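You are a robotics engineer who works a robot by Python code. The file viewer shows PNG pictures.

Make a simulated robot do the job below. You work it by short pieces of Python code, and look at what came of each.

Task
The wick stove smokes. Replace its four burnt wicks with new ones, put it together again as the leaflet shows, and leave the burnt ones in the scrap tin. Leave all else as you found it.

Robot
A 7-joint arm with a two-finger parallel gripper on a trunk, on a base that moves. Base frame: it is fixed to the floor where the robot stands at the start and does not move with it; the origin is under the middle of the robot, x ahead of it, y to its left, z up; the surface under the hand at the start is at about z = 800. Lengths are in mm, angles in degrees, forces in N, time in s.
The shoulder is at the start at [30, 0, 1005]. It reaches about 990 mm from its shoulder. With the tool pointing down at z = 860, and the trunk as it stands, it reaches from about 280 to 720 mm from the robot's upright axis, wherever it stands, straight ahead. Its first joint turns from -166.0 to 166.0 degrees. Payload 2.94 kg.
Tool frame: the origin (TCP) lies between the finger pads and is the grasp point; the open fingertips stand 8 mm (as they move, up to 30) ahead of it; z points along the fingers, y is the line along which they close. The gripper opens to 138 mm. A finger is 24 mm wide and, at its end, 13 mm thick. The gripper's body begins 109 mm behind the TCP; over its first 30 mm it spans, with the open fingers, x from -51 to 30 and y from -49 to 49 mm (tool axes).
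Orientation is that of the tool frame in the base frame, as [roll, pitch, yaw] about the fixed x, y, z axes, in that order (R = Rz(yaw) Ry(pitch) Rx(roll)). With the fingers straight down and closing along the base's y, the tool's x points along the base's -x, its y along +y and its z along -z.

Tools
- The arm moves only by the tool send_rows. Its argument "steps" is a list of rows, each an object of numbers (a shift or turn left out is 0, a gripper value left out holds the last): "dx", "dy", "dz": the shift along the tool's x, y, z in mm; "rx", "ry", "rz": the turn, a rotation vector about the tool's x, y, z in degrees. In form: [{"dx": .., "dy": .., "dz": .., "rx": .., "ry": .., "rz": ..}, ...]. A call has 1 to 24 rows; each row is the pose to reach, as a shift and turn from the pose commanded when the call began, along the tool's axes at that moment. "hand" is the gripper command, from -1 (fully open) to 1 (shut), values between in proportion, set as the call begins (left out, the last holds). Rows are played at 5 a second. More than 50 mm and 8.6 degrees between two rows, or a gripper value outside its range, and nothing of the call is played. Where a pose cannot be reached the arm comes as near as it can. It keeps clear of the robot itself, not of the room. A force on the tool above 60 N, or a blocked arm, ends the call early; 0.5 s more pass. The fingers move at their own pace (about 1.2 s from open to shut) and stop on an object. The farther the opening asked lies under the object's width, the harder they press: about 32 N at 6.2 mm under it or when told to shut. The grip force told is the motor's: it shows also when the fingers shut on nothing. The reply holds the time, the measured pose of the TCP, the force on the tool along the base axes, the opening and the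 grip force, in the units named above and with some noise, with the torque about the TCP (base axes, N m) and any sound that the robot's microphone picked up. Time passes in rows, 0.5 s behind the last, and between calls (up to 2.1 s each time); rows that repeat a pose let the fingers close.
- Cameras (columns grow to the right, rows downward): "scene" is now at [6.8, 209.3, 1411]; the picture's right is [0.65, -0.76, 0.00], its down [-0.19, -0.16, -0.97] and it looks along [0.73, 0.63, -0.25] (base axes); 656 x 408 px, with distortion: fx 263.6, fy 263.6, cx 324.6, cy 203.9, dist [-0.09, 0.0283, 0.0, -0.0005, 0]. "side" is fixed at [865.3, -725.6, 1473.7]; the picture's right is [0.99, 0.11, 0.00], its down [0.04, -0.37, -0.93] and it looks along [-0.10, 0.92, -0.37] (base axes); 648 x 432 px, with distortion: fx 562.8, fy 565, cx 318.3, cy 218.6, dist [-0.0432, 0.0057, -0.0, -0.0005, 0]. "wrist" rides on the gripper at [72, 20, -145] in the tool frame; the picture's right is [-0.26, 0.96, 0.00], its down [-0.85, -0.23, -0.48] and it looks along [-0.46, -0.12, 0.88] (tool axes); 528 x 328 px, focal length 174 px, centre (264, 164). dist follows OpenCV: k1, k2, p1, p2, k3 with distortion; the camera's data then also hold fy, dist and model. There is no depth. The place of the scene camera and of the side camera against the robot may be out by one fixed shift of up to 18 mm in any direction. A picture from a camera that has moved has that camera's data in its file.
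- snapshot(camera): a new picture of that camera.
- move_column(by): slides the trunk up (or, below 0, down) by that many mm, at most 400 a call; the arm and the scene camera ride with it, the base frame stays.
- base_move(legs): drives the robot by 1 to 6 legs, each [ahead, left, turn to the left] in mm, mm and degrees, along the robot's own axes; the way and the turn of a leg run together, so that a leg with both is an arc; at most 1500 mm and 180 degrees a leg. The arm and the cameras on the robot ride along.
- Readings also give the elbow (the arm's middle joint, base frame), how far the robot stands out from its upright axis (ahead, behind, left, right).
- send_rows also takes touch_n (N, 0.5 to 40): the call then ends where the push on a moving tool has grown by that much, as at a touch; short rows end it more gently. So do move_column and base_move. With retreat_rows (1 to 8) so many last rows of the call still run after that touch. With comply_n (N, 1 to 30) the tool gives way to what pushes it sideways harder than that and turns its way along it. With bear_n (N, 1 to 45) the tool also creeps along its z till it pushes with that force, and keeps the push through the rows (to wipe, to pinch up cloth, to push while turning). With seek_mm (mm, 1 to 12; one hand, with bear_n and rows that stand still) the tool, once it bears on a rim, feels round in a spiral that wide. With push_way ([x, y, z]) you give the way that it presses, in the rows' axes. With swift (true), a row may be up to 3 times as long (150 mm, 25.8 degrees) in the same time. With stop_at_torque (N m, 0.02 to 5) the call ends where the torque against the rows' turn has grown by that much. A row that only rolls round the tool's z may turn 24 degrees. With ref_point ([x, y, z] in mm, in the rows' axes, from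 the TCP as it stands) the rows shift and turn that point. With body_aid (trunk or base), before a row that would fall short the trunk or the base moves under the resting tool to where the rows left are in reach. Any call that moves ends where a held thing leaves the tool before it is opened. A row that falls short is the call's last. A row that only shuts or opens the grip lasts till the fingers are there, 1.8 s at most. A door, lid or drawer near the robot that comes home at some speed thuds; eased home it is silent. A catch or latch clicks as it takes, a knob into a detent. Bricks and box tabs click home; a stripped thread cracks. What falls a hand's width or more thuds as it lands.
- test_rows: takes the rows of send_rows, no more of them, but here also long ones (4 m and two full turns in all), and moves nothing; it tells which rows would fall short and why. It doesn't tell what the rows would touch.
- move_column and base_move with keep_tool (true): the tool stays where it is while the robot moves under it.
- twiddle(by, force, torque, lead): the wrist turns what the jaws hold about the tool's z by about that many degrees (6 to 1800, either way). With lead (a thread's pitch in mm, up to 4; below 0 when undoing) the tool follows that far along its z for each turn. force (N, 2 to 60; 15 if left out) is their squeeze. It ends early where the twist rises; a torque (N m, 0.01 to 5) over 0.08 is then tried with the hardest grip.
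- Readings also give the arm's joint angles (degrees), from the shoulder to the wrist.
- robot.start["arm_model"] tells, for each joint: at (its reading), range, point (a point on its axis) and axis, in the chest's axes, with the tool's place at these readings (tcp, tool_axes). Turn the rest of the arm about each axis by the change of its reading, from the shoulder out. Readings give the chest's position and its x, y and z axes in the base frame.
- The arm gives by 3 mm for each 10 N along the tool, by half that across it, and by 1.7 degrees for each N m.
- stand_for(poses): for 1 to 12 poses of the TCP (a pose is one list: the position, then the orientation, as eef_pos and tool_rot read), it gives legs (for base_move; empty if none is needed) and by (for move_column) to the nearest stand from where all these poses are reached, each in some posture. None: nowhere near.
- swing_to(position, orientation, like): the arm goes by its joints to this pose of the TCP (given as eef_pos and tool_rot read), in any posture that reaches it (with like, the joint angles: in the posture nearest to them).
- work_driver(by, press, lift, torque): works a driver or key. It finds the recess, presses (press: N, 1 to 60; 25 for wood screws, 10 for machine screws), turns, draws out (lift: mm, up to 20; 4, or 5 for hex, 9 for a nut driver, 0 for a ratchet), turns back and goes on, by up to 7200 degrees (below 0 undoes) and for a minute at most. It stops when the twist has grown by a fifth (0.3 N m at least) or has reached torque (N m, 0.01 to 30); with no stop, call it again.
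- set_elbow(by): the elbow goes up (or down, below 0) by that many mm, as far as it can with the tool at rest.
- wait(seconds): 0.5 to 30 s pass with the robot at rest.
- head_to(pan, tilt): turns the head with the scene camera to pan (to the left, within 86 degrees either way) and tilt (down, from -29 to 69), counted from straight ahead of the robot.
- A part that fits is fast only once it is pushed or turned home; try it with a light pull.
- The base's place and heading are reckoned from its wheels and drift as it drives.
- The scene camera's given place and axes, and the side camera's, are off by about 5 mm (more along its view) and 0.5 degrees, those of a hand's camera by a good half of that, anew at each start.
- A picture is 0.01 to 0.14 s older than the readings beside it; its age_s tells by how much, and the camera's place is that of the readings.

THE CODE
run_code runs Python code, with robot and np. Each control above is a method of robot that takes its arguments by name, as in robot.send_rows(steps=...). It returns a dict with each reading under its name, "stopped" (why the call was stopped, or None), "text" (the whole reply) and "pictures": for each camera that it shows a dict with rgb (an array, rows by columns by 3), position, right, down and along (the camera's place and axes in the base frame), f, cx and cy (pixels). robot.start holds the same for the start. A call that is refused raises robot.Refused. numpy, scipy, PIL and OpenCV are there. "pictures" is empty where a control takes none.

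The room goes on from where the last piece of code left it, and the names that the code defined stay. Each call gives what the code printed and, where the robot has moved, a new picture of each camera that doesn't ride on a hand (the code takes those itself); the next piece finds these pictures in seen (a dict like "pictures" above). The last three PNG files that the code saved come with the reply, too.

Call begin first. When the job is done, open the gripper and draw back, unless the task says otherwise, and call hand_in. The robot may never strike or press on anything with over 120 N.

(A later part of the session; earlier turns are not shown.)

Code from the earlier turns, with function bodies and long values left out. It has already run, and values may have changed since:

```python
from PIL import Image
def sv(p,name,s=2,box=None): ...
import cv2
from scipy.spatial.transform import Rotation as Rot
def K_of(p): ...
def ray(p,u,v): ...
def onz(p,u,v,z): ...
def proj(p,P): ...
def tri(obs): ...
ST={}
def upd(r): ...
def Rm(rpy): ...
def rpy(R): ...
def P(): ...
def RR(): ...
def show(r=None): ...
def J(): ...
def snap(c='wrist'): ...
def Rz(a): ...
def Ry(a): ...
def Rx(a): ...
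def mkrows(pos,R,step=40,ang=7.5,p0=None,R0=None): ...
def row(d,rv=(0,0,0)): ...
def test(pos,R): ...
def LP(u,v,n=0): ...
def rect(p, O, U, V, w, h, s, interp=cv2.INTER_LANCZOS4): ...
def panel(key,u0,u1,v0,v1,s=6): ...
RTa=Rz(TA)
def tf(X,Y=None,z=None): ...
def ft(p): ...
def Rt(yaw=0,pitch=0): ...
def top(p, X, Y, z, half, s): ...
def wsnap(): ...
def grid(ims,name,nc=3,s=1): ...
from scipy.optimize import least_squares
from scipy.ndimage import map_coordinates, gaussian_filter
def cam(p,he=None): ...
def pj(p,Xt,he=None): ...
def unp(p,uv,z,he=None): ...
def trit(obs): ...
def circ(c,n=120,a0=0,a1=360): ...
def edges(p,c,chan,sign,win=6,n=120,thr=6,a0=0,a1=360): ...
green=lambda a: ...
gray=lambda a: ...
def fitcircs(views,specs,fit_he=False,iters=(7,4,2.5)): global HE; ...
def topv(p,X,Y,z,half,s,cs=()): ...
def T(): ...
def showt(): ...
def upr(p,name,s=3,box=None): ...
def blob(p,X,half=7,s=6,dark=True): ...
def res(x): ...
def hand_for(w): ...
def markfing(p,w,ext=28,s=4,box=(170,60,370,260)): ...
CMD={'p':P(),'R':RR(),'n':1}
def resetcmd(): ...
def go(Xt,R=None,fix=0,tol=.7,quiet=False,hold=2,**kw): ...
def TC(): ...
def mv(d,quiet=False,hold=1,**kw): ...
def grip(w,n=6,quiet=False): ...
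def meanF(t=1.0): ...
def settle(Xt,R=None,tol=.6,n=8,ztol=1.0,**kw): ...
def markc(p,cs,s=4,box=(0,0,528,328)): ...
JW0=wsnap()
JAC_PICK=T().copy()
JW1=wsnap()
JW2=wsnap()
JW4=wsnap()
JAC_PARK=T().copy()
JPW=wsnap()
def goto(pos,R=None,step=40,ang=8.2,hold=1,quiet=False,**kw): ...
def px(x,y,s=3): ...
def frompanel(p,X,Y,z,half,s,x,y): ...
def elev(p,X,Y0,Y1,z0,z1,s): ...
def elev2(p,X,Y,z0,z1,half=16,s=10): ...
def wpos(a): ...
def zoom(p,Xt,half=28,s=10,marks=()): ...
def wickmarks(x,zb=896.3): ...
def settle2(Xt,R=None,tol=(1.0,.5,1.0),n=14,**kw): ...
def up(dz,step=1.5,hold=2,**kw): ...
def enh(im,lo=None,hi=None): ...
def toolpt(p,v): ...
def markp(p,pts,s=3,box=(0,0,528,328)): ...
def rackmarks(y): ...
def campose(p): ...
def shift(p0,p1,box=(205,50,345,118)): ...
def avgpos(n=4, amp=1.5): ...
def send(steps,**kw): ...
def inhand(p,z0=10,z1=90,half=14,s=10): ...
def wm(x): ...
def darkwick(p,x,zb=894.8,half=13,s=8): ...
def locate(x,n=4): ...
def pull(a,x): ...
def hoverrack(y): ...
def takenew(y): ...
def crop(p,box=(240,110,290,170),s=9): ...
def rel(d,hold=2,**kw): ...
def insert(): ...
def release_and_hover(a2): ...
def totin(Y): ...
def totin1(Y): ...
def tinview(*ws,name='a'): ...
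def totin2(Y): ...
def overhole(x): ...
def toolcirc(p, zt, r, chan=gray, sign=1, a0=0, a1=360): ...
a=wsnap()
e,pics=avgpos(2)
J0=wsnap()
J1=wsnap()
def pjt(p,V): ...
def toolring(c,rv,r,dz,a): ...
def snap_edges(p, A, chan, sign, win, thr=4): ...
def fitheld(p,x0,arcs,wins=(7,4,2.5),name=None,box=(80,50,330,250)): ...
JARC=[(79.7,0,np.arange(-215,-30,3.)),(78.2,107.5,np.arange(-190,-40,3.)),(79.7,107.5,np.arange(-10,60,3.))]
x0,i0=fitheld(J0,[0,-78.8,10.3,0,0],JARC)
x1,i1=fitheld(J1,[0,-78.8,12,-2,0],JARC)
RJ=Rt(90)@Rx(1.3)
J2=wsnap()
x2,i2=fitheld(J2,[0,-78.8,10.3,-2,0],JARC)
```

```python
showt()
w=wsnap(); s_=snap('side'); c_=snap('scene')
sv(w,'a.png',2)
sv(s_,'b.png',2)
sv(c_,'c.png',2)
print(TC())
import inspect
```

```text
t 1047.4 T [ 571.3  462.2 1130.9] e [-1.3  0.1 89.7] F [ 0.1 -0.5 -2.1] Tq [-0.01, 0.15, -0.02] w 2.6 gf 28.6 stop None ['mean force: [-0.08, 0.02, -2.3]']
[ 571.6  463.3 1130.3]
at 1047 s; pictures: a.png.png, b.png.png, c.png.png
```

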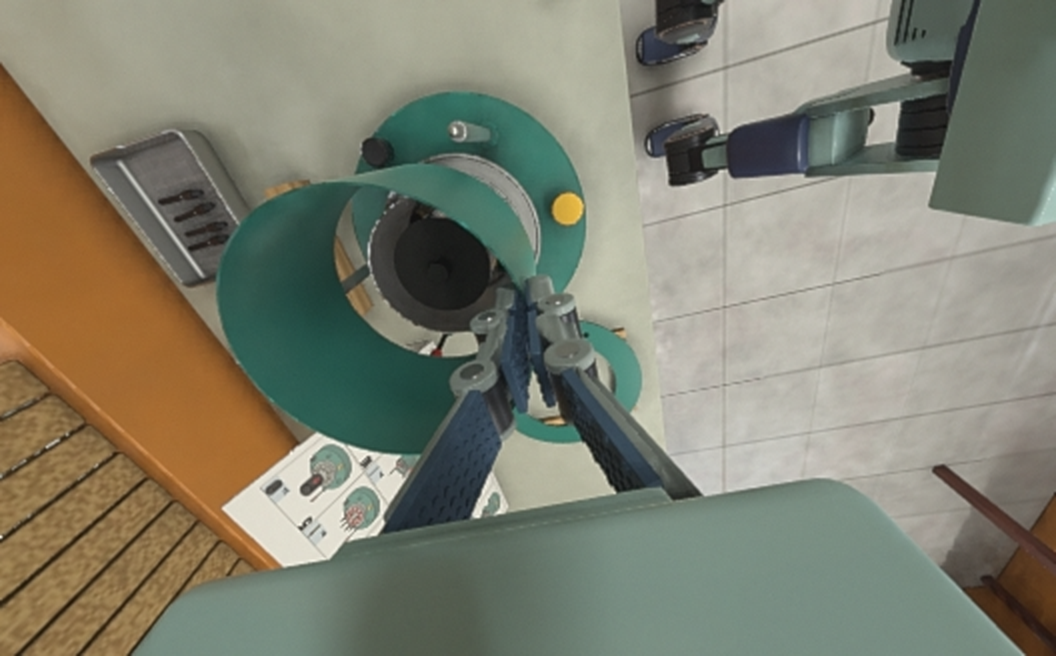

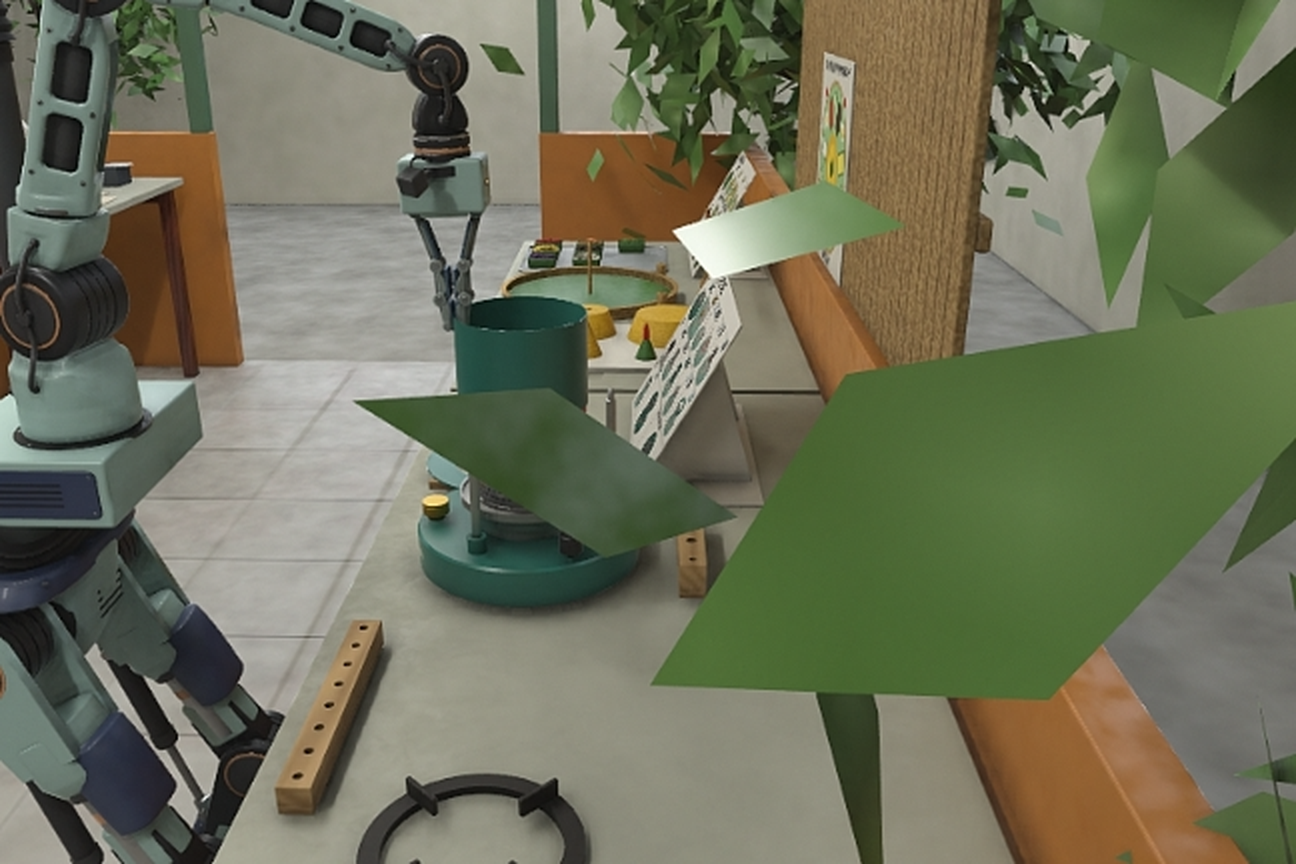

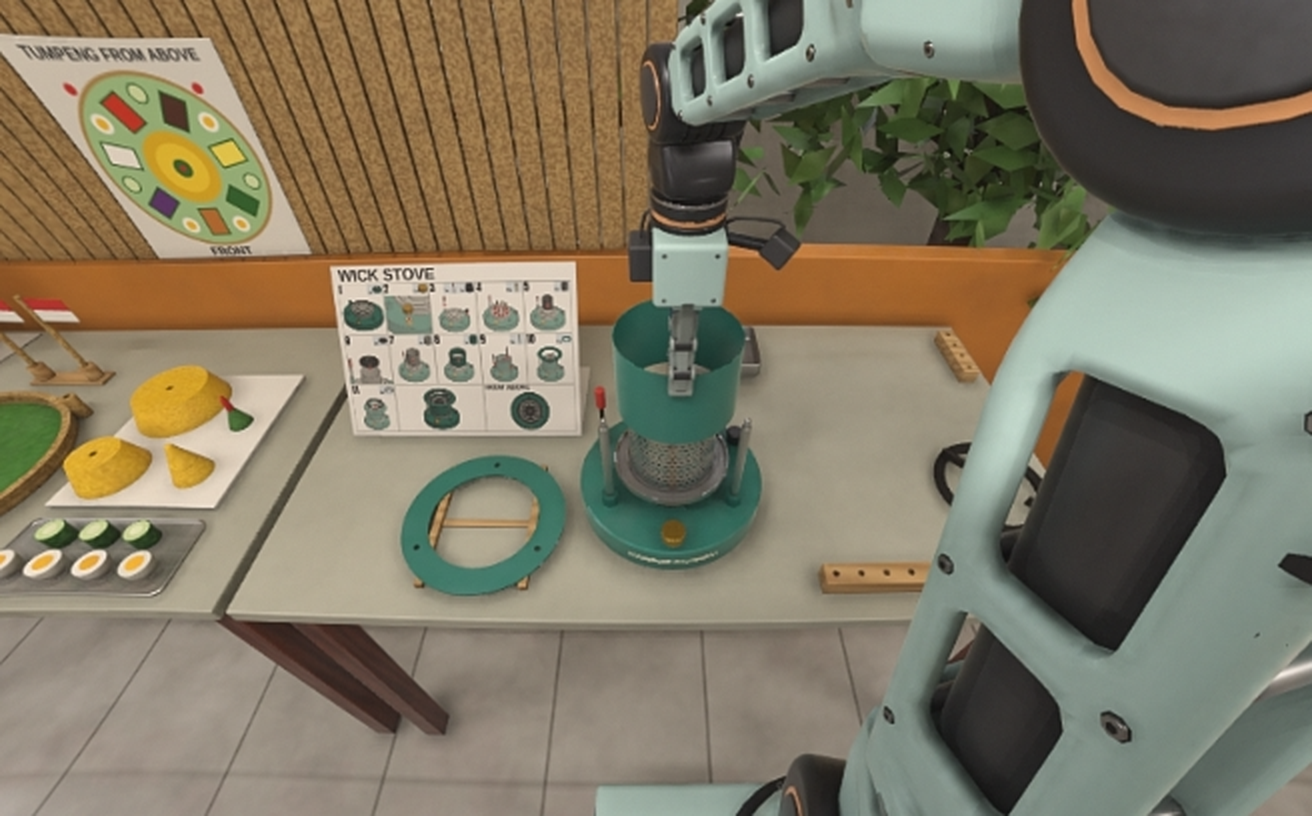

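```python
print(JARC)
x,im=fitheld(w,[-0.59,-78.89,10.15,-2.21,0.96],JARC)
Image.fromarray(im).save('a.png')
def jb(x,R,tcp):
    a=np.linspace(0,360,36,endpoint=False)
    out=[]
    for dz in (0,108):
        pts=toolring(x[:3],x[3:],80,dz,a)
        out.append(np.array([ft(R@p)+tcp for p in pts]))
    return out
for R,nm in ((RJ,'RJ'),(Rt(90)@Rx(1.8),'1.8')):
    t,b=jb(x,R,np.array([571.8,463.8,1012.]))
    print(nm,t.mean(0).round(1),b.mean(0).round(1),'tilt z range',b[:,2].min().round(1),b[:,2].max().round(1))
t,b=jb(np.array([-1.79,-78.65,10.87,-0.28,0.12]),JW1['tR'],np.array([572.5,464.3,1012.4]))
print('orig',t.mean(0).round(1),b.mean(0).round(1),'tilt z range',b[:,2].min().round(1),b[:,2].max().round(1))
```

```text
[(79.7, 0, array([-215., -212., -209., -206., -203., -200., -197., -194., -191.,
       -188., -185., -182., -179., -176., -173., -170., -167., -164.,
       -161., -158., -155., -152., -149., -146., -143., -140., -137.,
       -134., -131., -128., -125., -122., -119., -116., -113., -110.,
       -107., -104., -101.,  -98.,  -95.,  -92.,  -89.,  -86.,  -83.,
        -80.,  -77.,  -74.,  -71.,  -68.,  -65.,  -62.,  -59.,  -56.,
        -53.,  -50.,  -47.,  -44.,  -41.,  -38.,  -35.,  -32.])), (78.2, 107.5, array([-190., -187., -184., -181., -178., -175., -172., -169., -166.,
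       -163., -160., -157., -154., -151., -148., -145., -142., -139.,
       -136., -133., -130., -127., -124., -121., -118., -115., -112.,
       -109., -106., -103., -100.,  -97.,  -94.,  -91.,  -88.,  -85.,
        -82.,  -79.,  -76.,  -73.,  -70.,  -67.,  -64.,  -61.,  -58.,
        -55.,  -52.,  -49.,  -46.,  -43.])), (79.7, 107.5, array([-10.,  -7.,  -4.,  -1.,   2.,   5.,   8.,  11.,  14.,  17.,  20.,
        23.,  26.,  29.,  32.,  35.,  38.,  41.,  44.,  47.,  50.,  53.,
        56.,  59.]))]
fit [-0.59, -78.96, 10.17, -2.23, 0.94] res 0.19 120
RJ [ 651.   464.4 1003.6] [649.2 462.6 895.6] tilt z range 893.8 897.5
1.8 [ 651.   464.4 1004.3] [650.2 462.6 896.3] tilt z range 894.9 897.8
orig [ 651.2  465.6 1001.5] [650.6 464.6 893.5] tilt z range 892.7 894.3
at 1047 s; pictures: a.png
```

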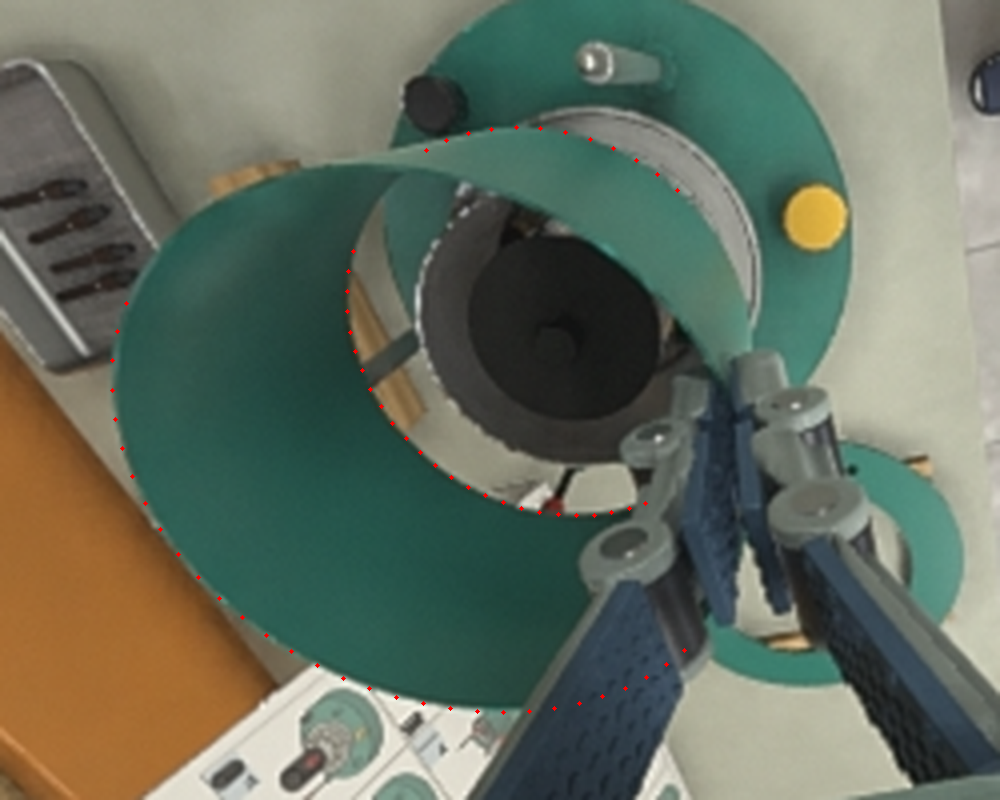

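```python
RJ2=Rt(90)@Rx(1.9)@Ry(-0.7)
t,b=jb(x,RJ2,np.array([571.9,463.7,1012.]))
print(t.mean(0).round(1),b.mean(0).round(1),'tilt z range',b[:,2].min().round(1),b[:,2].max().round(1))
r=go((571.9,463.7,1090),RJ2,step=8,touch_n=4)
if not r['stopped']: r=go((571.9,463.7,1036),RJ2,step=5,touch_n=4)
if not r['stopped']:
    p_,pics=avgpos(3); print(p_)
w=wsnap(); x,im=fitheld(w,x,JARC)
Image.fromarray(im).save('a.png')
t,b=jb(x,CMD['R'],TC())
print(t.mean(0).round(1),b.mean(0).round(1),'tilt z range',b[:,2].min().round(1),b[:,2].max().round(1))
c_=snap('scene'); sv(c_,'c.png',6,(270,160,410,290))
```

```text
[ 651.2  464.4 1004.5] [650.5 464.  896.5] tilt z range 895.9 897.0
t 1049.6 T [ 573.8  464.5 1089.4] e [-1.8 -0.5 89.8] F [ 0.3 -0.1 -2.3] Tq [0.02, 0.16, -0.01] w 2.6 gf 29.1 stop None ['mean force: [0.02, 0.25, -2.5]']
t 1052.4 T [ 572.4  462.7 1036.5] e [-1.8 -0.5 89.8] F [ 0.3  0.8 -2.3] Tq [-0.03, 0.19, -0.03] w 2.6 gf 29.1 stop None ['mean force: [0.04, -0.1, -2.76]']
[ 573.1  462.7 1036.9]
fit [-0.09, -77.84, 10.34, -1.47, 0.74] res 0.14 75
[ 651.2  462.5 1029. ] [651.9 462.1 921. ] tilt z range 920.4 921.6
at 1056 s; pictures: scene, side, a.png, c.png.png
```

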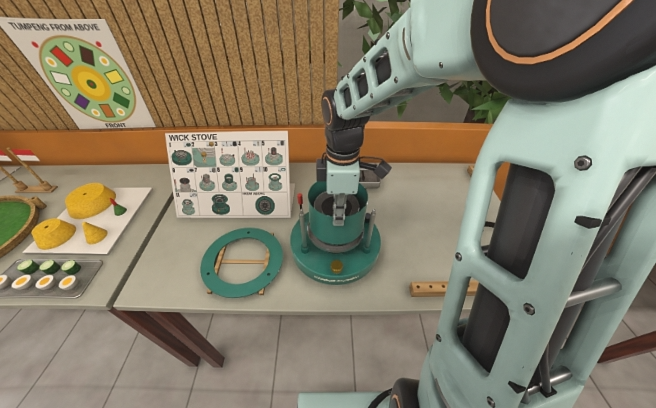

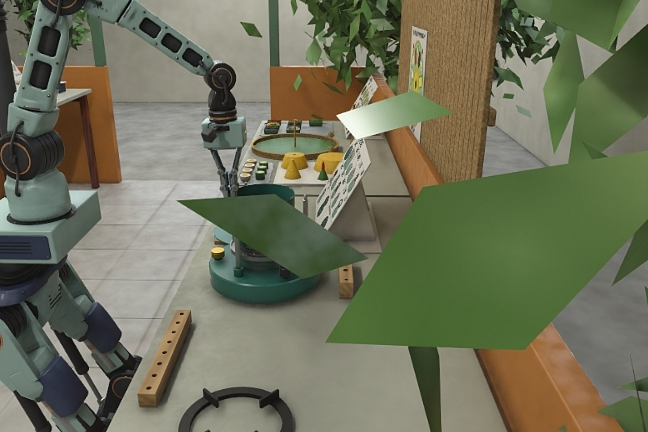

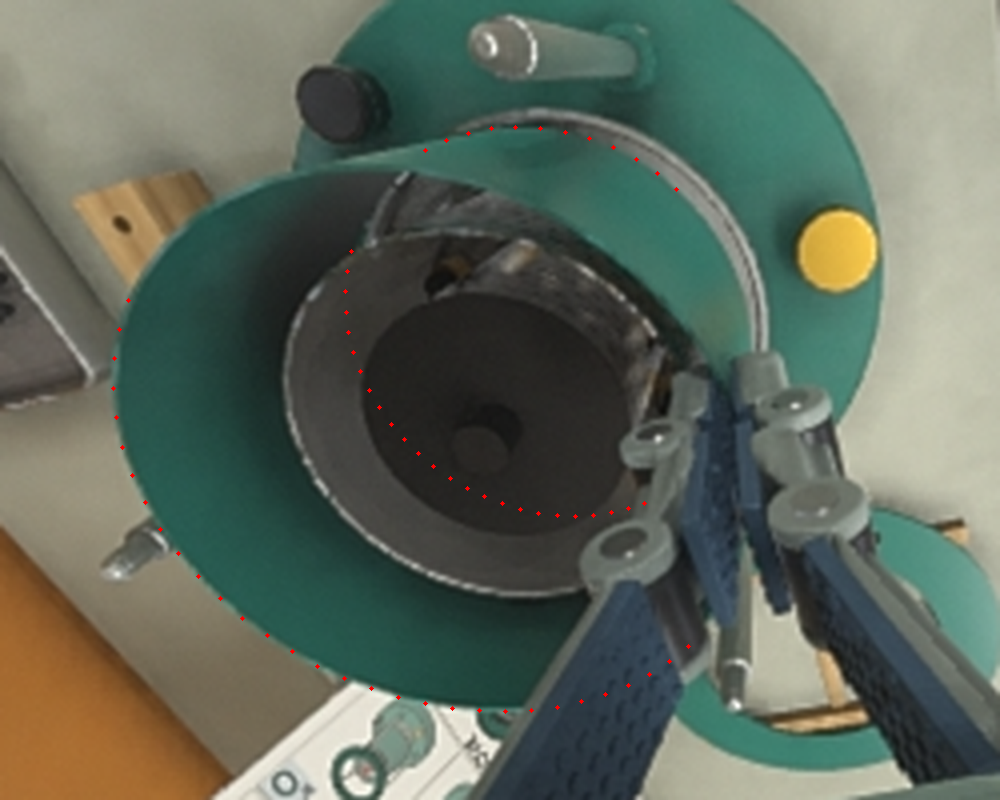

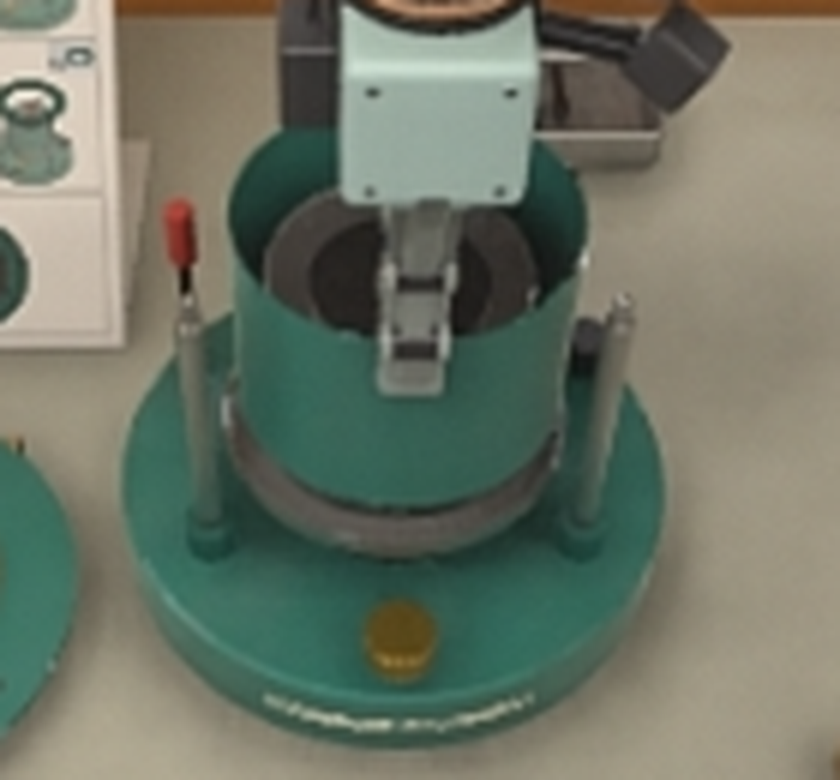

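```python
rel((-1.0,1.1,0))
r=up(-14,step=1.5,hold=2,touch_n=3)
w1=wsnap()
if not r['stopped']:
    r=up(-13,step=1,hold=2,comply_n=1,touch_n=3)
w=wsnap(); print(meanF(1))
grid([sv(q,None,3,(60,20,340,260)) if False else np.array(Image.fromarray(q['rgb']).crop((60,20,340,260)).resize((840,720),Image.LANCZOS)) for q in (w,JW1)],'a.png',2,1)
c_=snap('scene'); sv(c_,'c.png',6,(270,160,410,290))
```

```text
t 1058.8 T [ 572.2  464.1 1021.1] e [-1.8 -0.5 89.8] F [-0.5  0.5 -2.7] Tq [-0.02, 0.2, 0.03] w 2.6 gf 29.1 stop None ['mean force: [0.25, 0.04, -2.4]']
t 1062.0 T [ 570.7  464.8 1009.9] e [-1.8 -0.5 89.8] F [-0.5  0.3 -2.5] Tq [-0.03, 0.19, 0.01] w 2.6 gf 29.2 stop stopped in row 14: the force on the tool changed by as much as was asked; the commanded pose now lies on the row's line, as far along as the tool got ["stopped in row 14: the force on the tool changed by as much as was asked; the commanded pose now lies on the row's line, as far along as the tool got"]
[-0.2 -0.1 -2.6]
at 1063 s; pictures: scene, side, a.png.png, c.png.png
```

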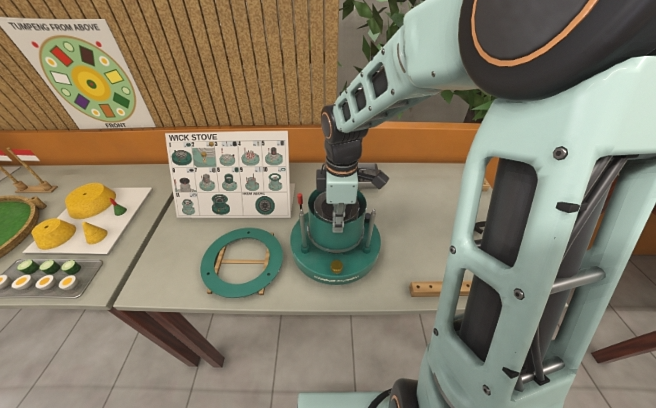

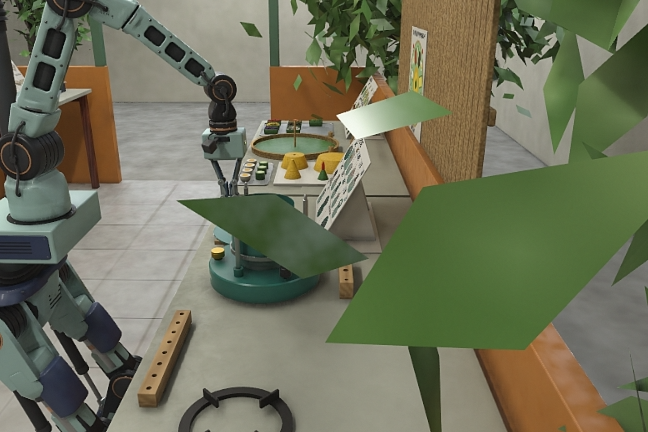

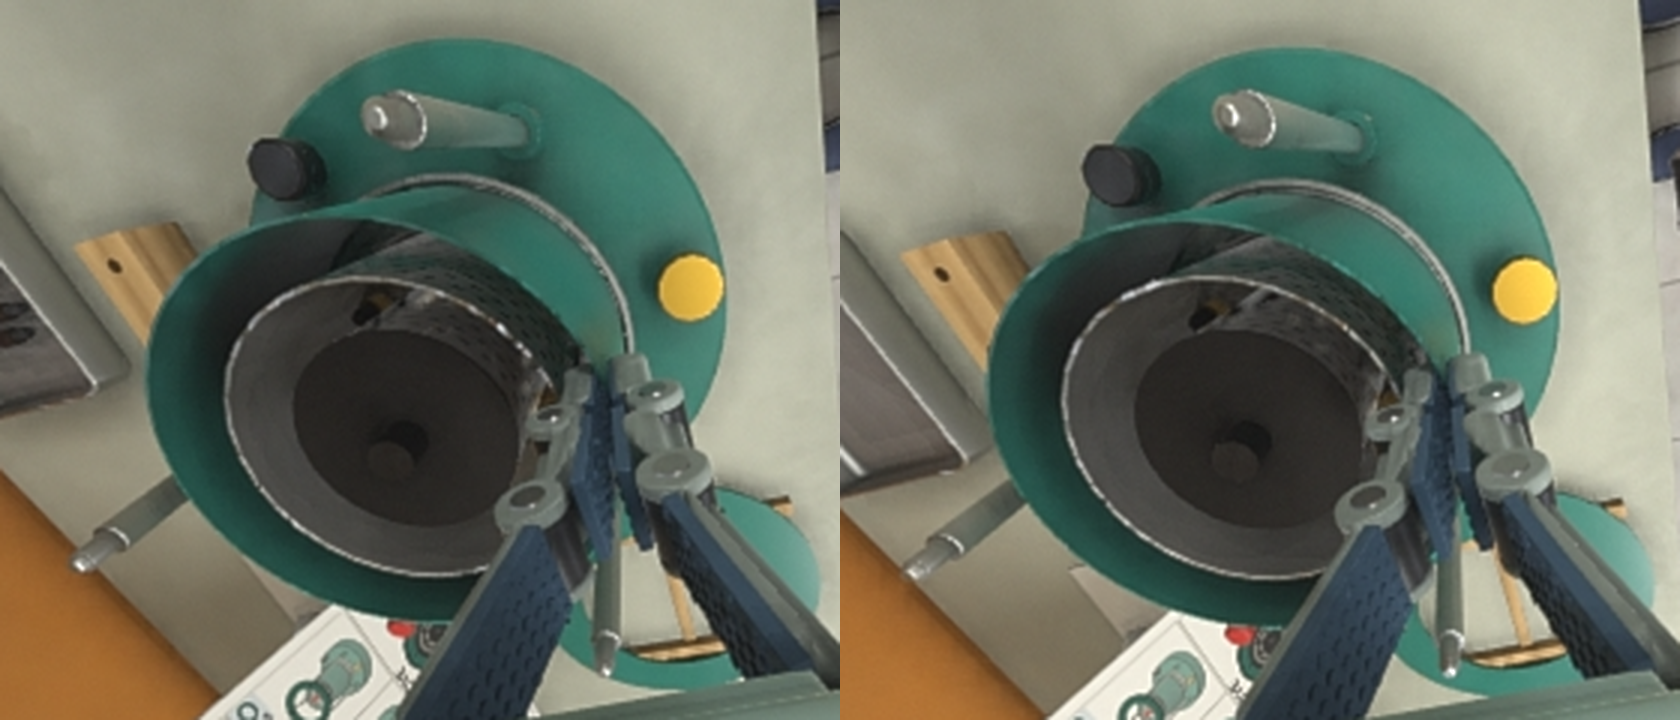

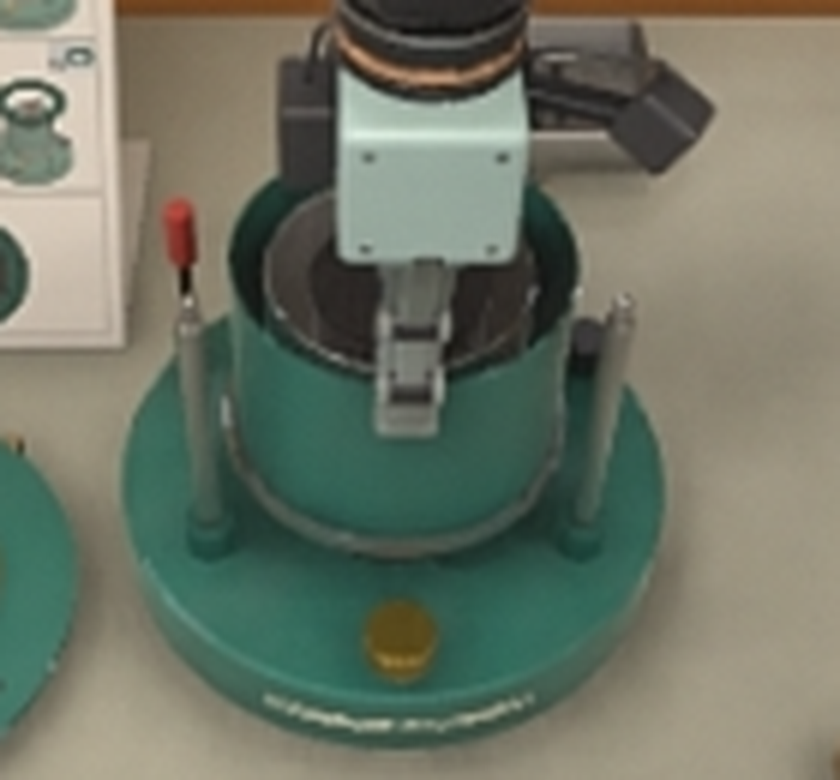

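```python
rel((0,0,-0.6)); print(meanF(1)); showt()
rel((0,0,-0.5)); print(meanF(1)); showt()
```

```text
[0.1 0.2 0.4]
t 1064.6 T [ 570.9  464.9 1009.9] e [-1.8 -0.4 89.8] F [ 0.8 -0.5 -0.2] Tq [0.01, 0.17, 0.02] w 2.6 gf 29.2 stop None ['mean force: [0.06, 0.25, 0.36]']
[0.1 0.4 2.6]
t 1066.3 T [ 570.8  465.  1009.8] e [-1.9 -0.4 89.7] F [0.2 0.2 2.1] Tq [-0.01, 0.19, 0.03] w 2.6 gf 28.4 stop None ['mean force: [0.07, 0.44, 2.57]']
at 1066 s; pictures: scene, side
```

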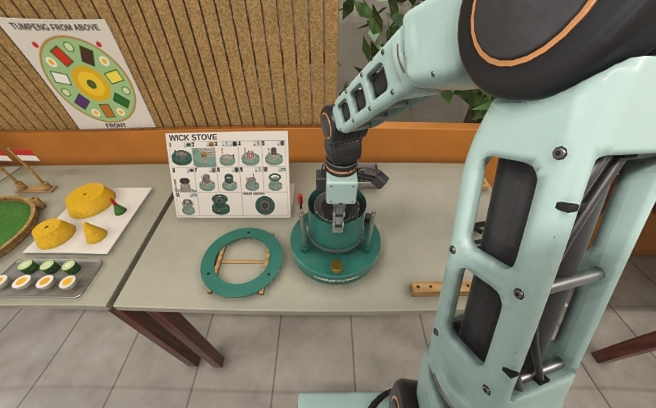

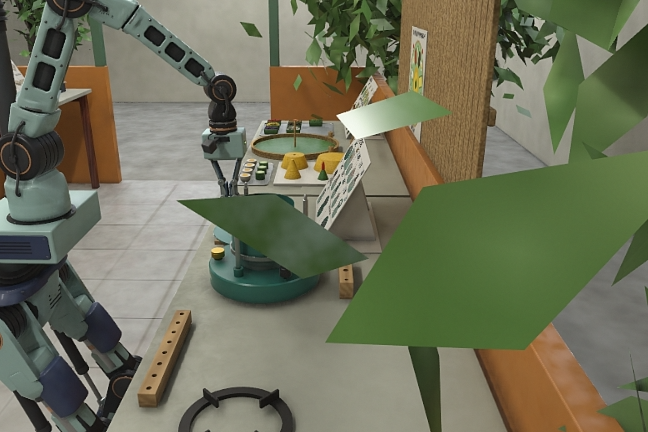

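```python
for i in range(2):
    send([row((0,0,0),(-0.5,0,0))]*3) if 'rv' in inspect.signature(row).parameters or len(inspect.signature(row).parameters)>1 else None
    print(meanF(1)); showt()
    if ST['tool_torque'][1]<0.05 if 'tool_torque' in ST else False: break
print(list(ST.keys()))
```

```text
[0.1 0.5 2.8]
t 1068.0 T [ 572.5  464.7 1011.6] e [-1.7 -0.3 89.8] F [-0.4  0.   3. ] Tq [-0.06, 0.24, -0.02] w 2.6 gf 28.8 stop None ['mean force: [0.04, 0.5, 2.82]']
[ 0.4 -0.3  2.9]
t 1069.7 T [ 572.9  464.6 1011.6] e [-1.2 -0.3 89.9] F [0.7 0.2 3. ] Tq [-0.04, 0.13, -0.01] w 2.6 gf 29.2 stop None ['mean force: [0.46, -0.22, 2.94]']
['stopped', 'text', 'time_s', 'eef_pos', 'tool_rot', 'wrist_force', 'ft_torque', 'grip_width', 'finger_force', 'joint angles', 'elbow', 'trunk travel left (down, up)', 'robot x, y, heading', 'stands out', 'chest position', 'chest axes', 'head pan, tilt', "joints allow a turn about the tool's z of", 'mean force', 'stopped in row 15', 'stopped in row 12', 'stopped in row 17', 'stopped in row 16', 'stopped in row 14', 'stopped in row 13', 'out of reach, approached as far as the arm can', 'stopped in row 9', 'stopped in row 3', 'stopped in row 19', 'stopped in row 20', 'stopped in row 18']
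at 1070 s; pictures: scene, side
```

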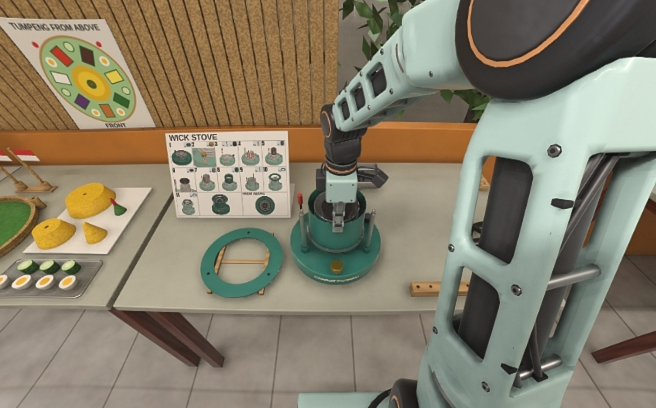

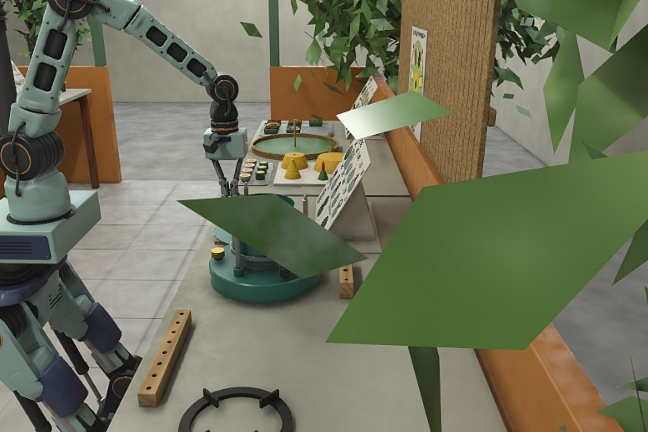

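```python
rel((0,0,0.5))
grip(6,n=6)
print(meanF(.6))
wa=wsnap()
r=up(24,step=1.5,hold=1,touch_n=3)
if not r['stopped']:
    r=up(40,step=8,hold=2)
w=wsnap()
def cr(q,box=(60,20,340,260),s=3): return np.array(Image.fromarray(q['rgb']).crop(box).resize(((box[2]-box[0])*s,(box[3]-box[1])*s),Image.LANCZOS))
grid([cr(wa),cr(w)],'a',2,1)
c_=snap('scene'); sv(c_,'c',6,(270,160,410,290))
```

```text
t 1071.8 T [ 572.5  464.1 1010.4] e [-1.  -0.3 89.7] F [0.3 0.7 0.1] Tq [0.01, 0.04, -0.02] w 5.0 gf 0.1 stop None ['mean force: [-0.25, -0.01, 0.72]']
[ 0.1 -0.   0.3]
t 1076.0 T [ 572.6  464.8 1035.1] e [-1.  -0.3 89.7] F [ 0.2 -0.1 -0.3] Tq [0.0, 0.01, 0.01] w 5.0 gf 0.2 stop None []
t 1077.5 T [ 574.1  462.5 1076. ] e [-1.  -0.3 89.9] F [-0.1 -0.2  1.1] Tq [-0.03, 0.0, -0.01] w 5.0 gf 0.0 stop None ['mean force: [0.55, -0.23, 0.19]']
at 1078 s; pictures: scene, side, a.png, c.png
```

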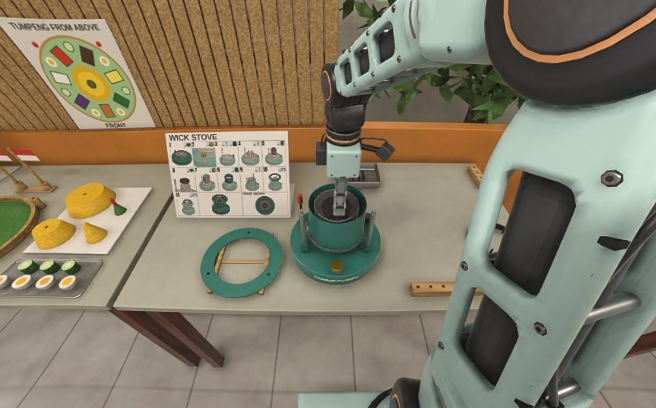

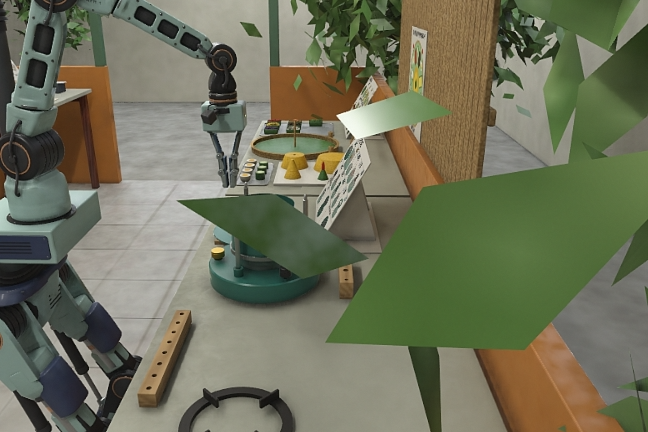

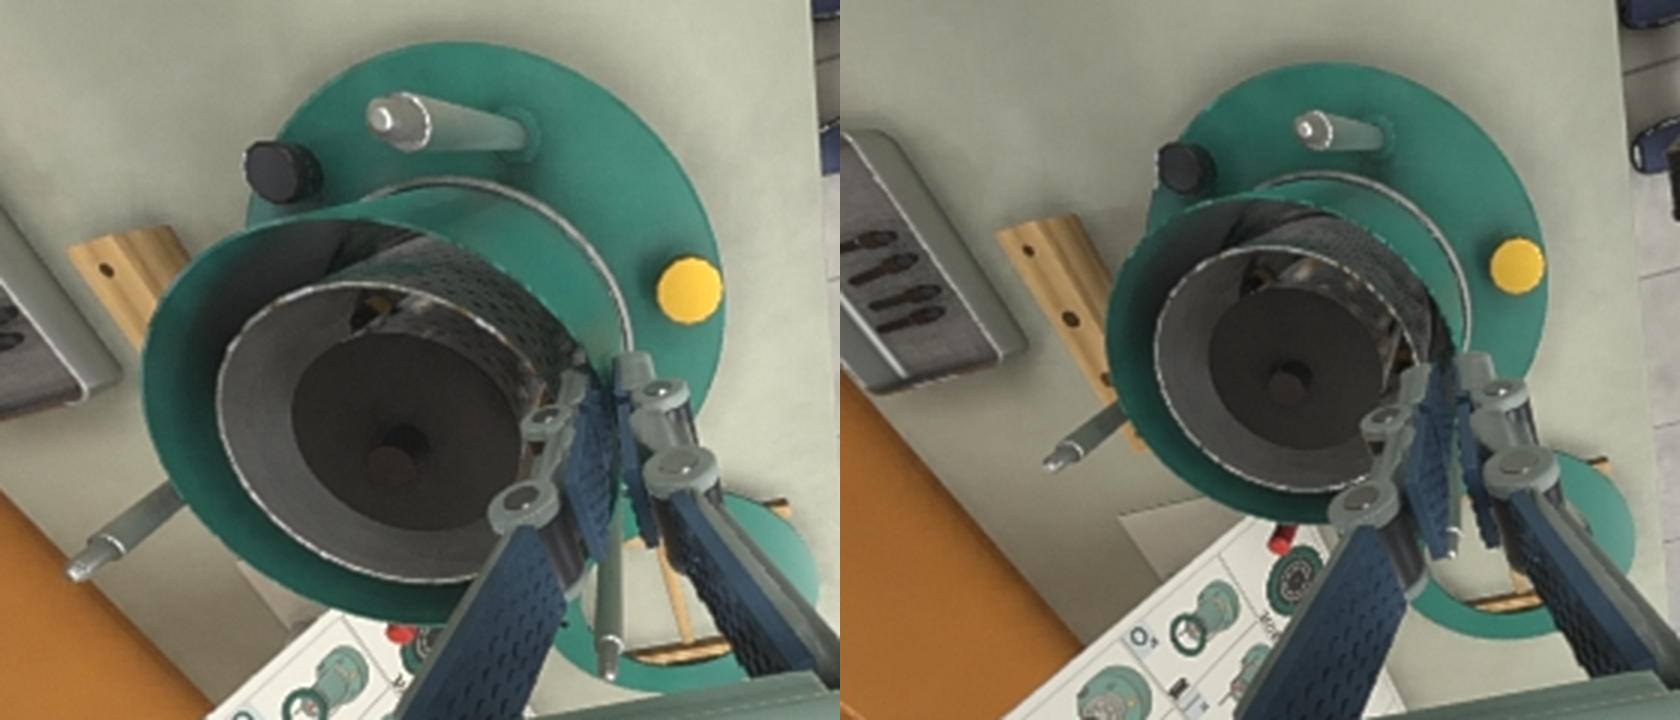

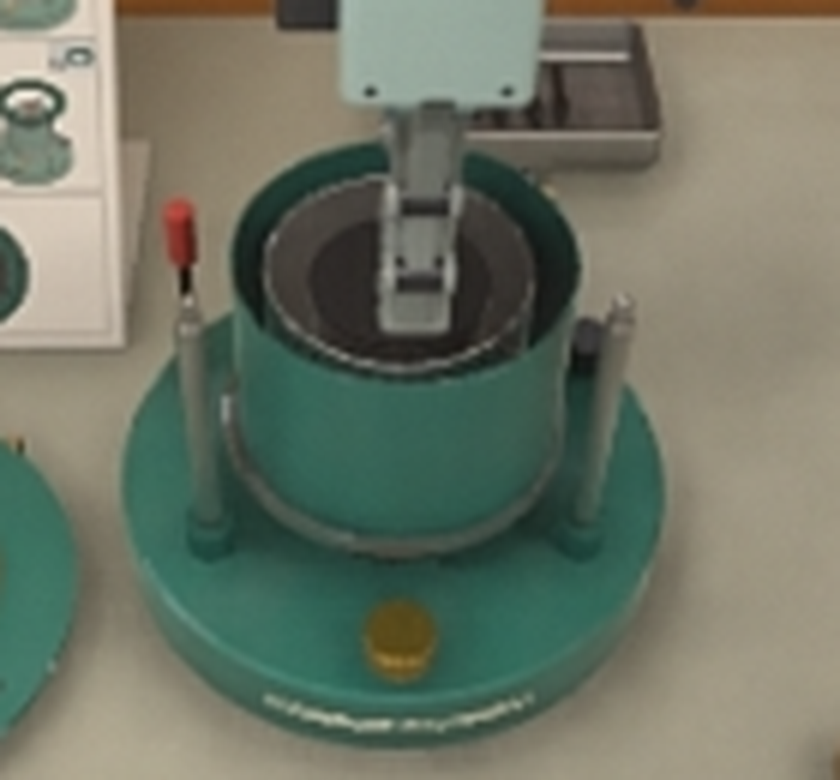

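```python
V=[w]
for pos,yaw in (((610,463,1085),90),((640,500,1085),70),((650,500,1085),35),((690,463,1085),0)):
    go(pos,Rt(yaw),step=25,quiet=True,hold=3); V.append(wsnap())
res=fitcircs(V,[([650.6,463.8,1002,79.7],green,0),([650.7,463.9,993,62],gray,0)])
print(res)
grid([markc(q,[[650.6,463.8,1002,80],[650.7,463.9,993,62]],3,(100,20,380,260)) for q in V[1:]],'a',2,1)
```

```text
med res 0.43 578
[array([ 649.9,  462.4, 1002.3,   79.3]), array([652. , 464.2, 995.4,  60.5])]
at 1083 s; pictures: scene, side, a.png
```

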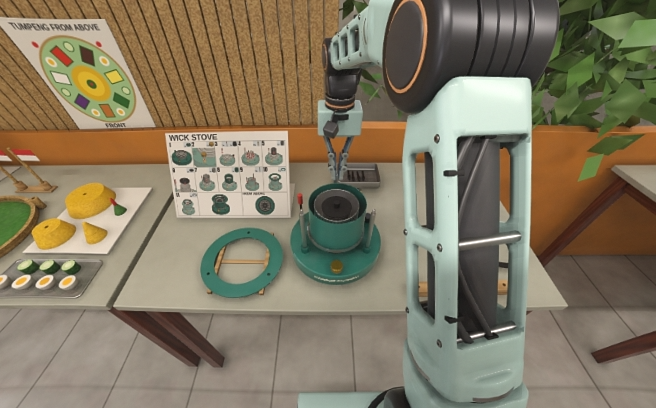

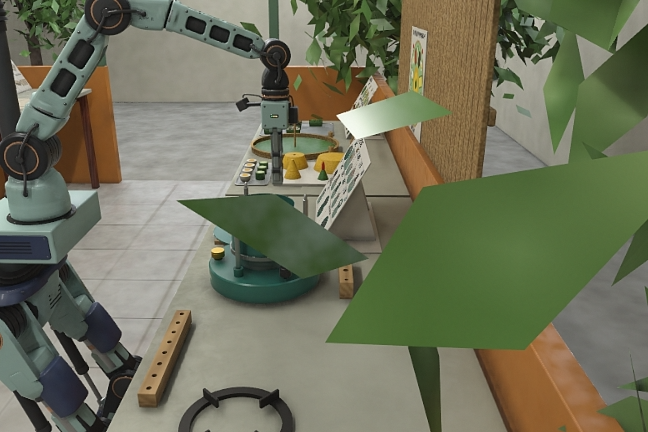

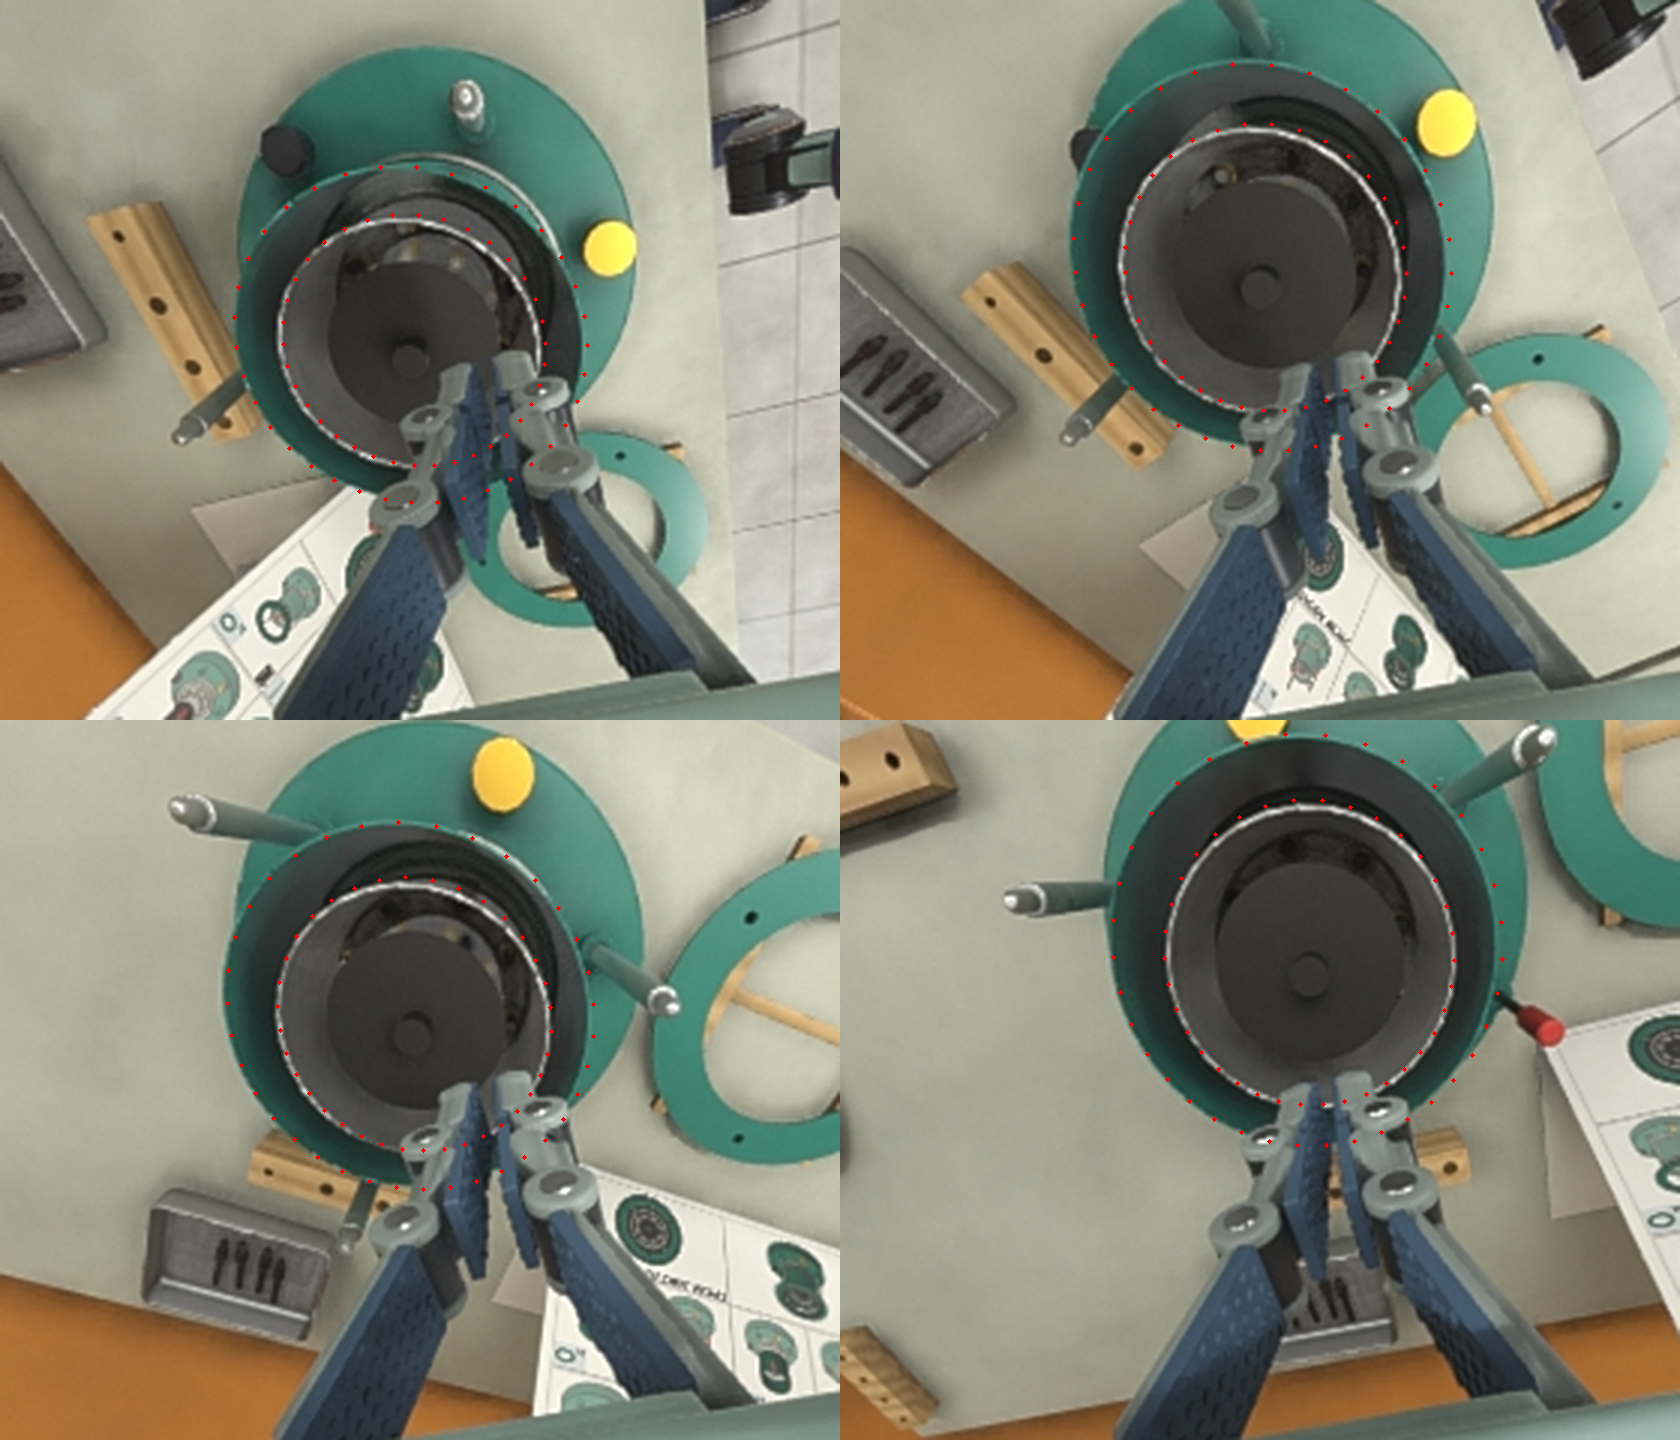

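```python
go((690,463,1130),Rt(0),step=25,quiet=True)
go((760,300,1130),Rt(0,15),step=30,quiet=True,hand=1.0)
go((930,240,1040),Rt(0,40),step=30,hold=3)
w=wsnap(); TW1=w
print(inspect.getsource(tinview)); print(J(), ST['elbow'])
im=tinview(w)
print(type(im))
sv(w,'b',2)
```

```text
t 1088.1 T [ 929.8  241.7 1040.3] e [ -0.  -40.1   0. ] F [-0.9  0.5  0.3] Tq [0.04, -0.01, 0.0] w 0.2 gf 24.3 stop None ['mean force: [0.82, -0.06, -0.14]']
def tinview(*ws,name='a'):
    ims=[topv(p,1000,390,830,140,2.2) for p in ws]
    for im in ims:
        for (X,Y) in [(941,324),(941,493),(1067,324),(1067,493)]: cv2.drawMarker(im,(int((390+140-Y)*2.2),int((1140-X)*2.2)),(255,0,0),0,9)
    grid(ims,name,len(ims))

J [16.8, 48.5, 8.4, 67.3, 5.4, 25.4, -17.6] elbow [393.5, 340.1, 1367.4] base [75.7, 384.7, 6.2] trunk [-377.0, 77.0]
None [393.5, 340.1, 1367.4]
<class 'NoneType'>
at 1088 s; pictures: scene, side, a.png, b.png
```

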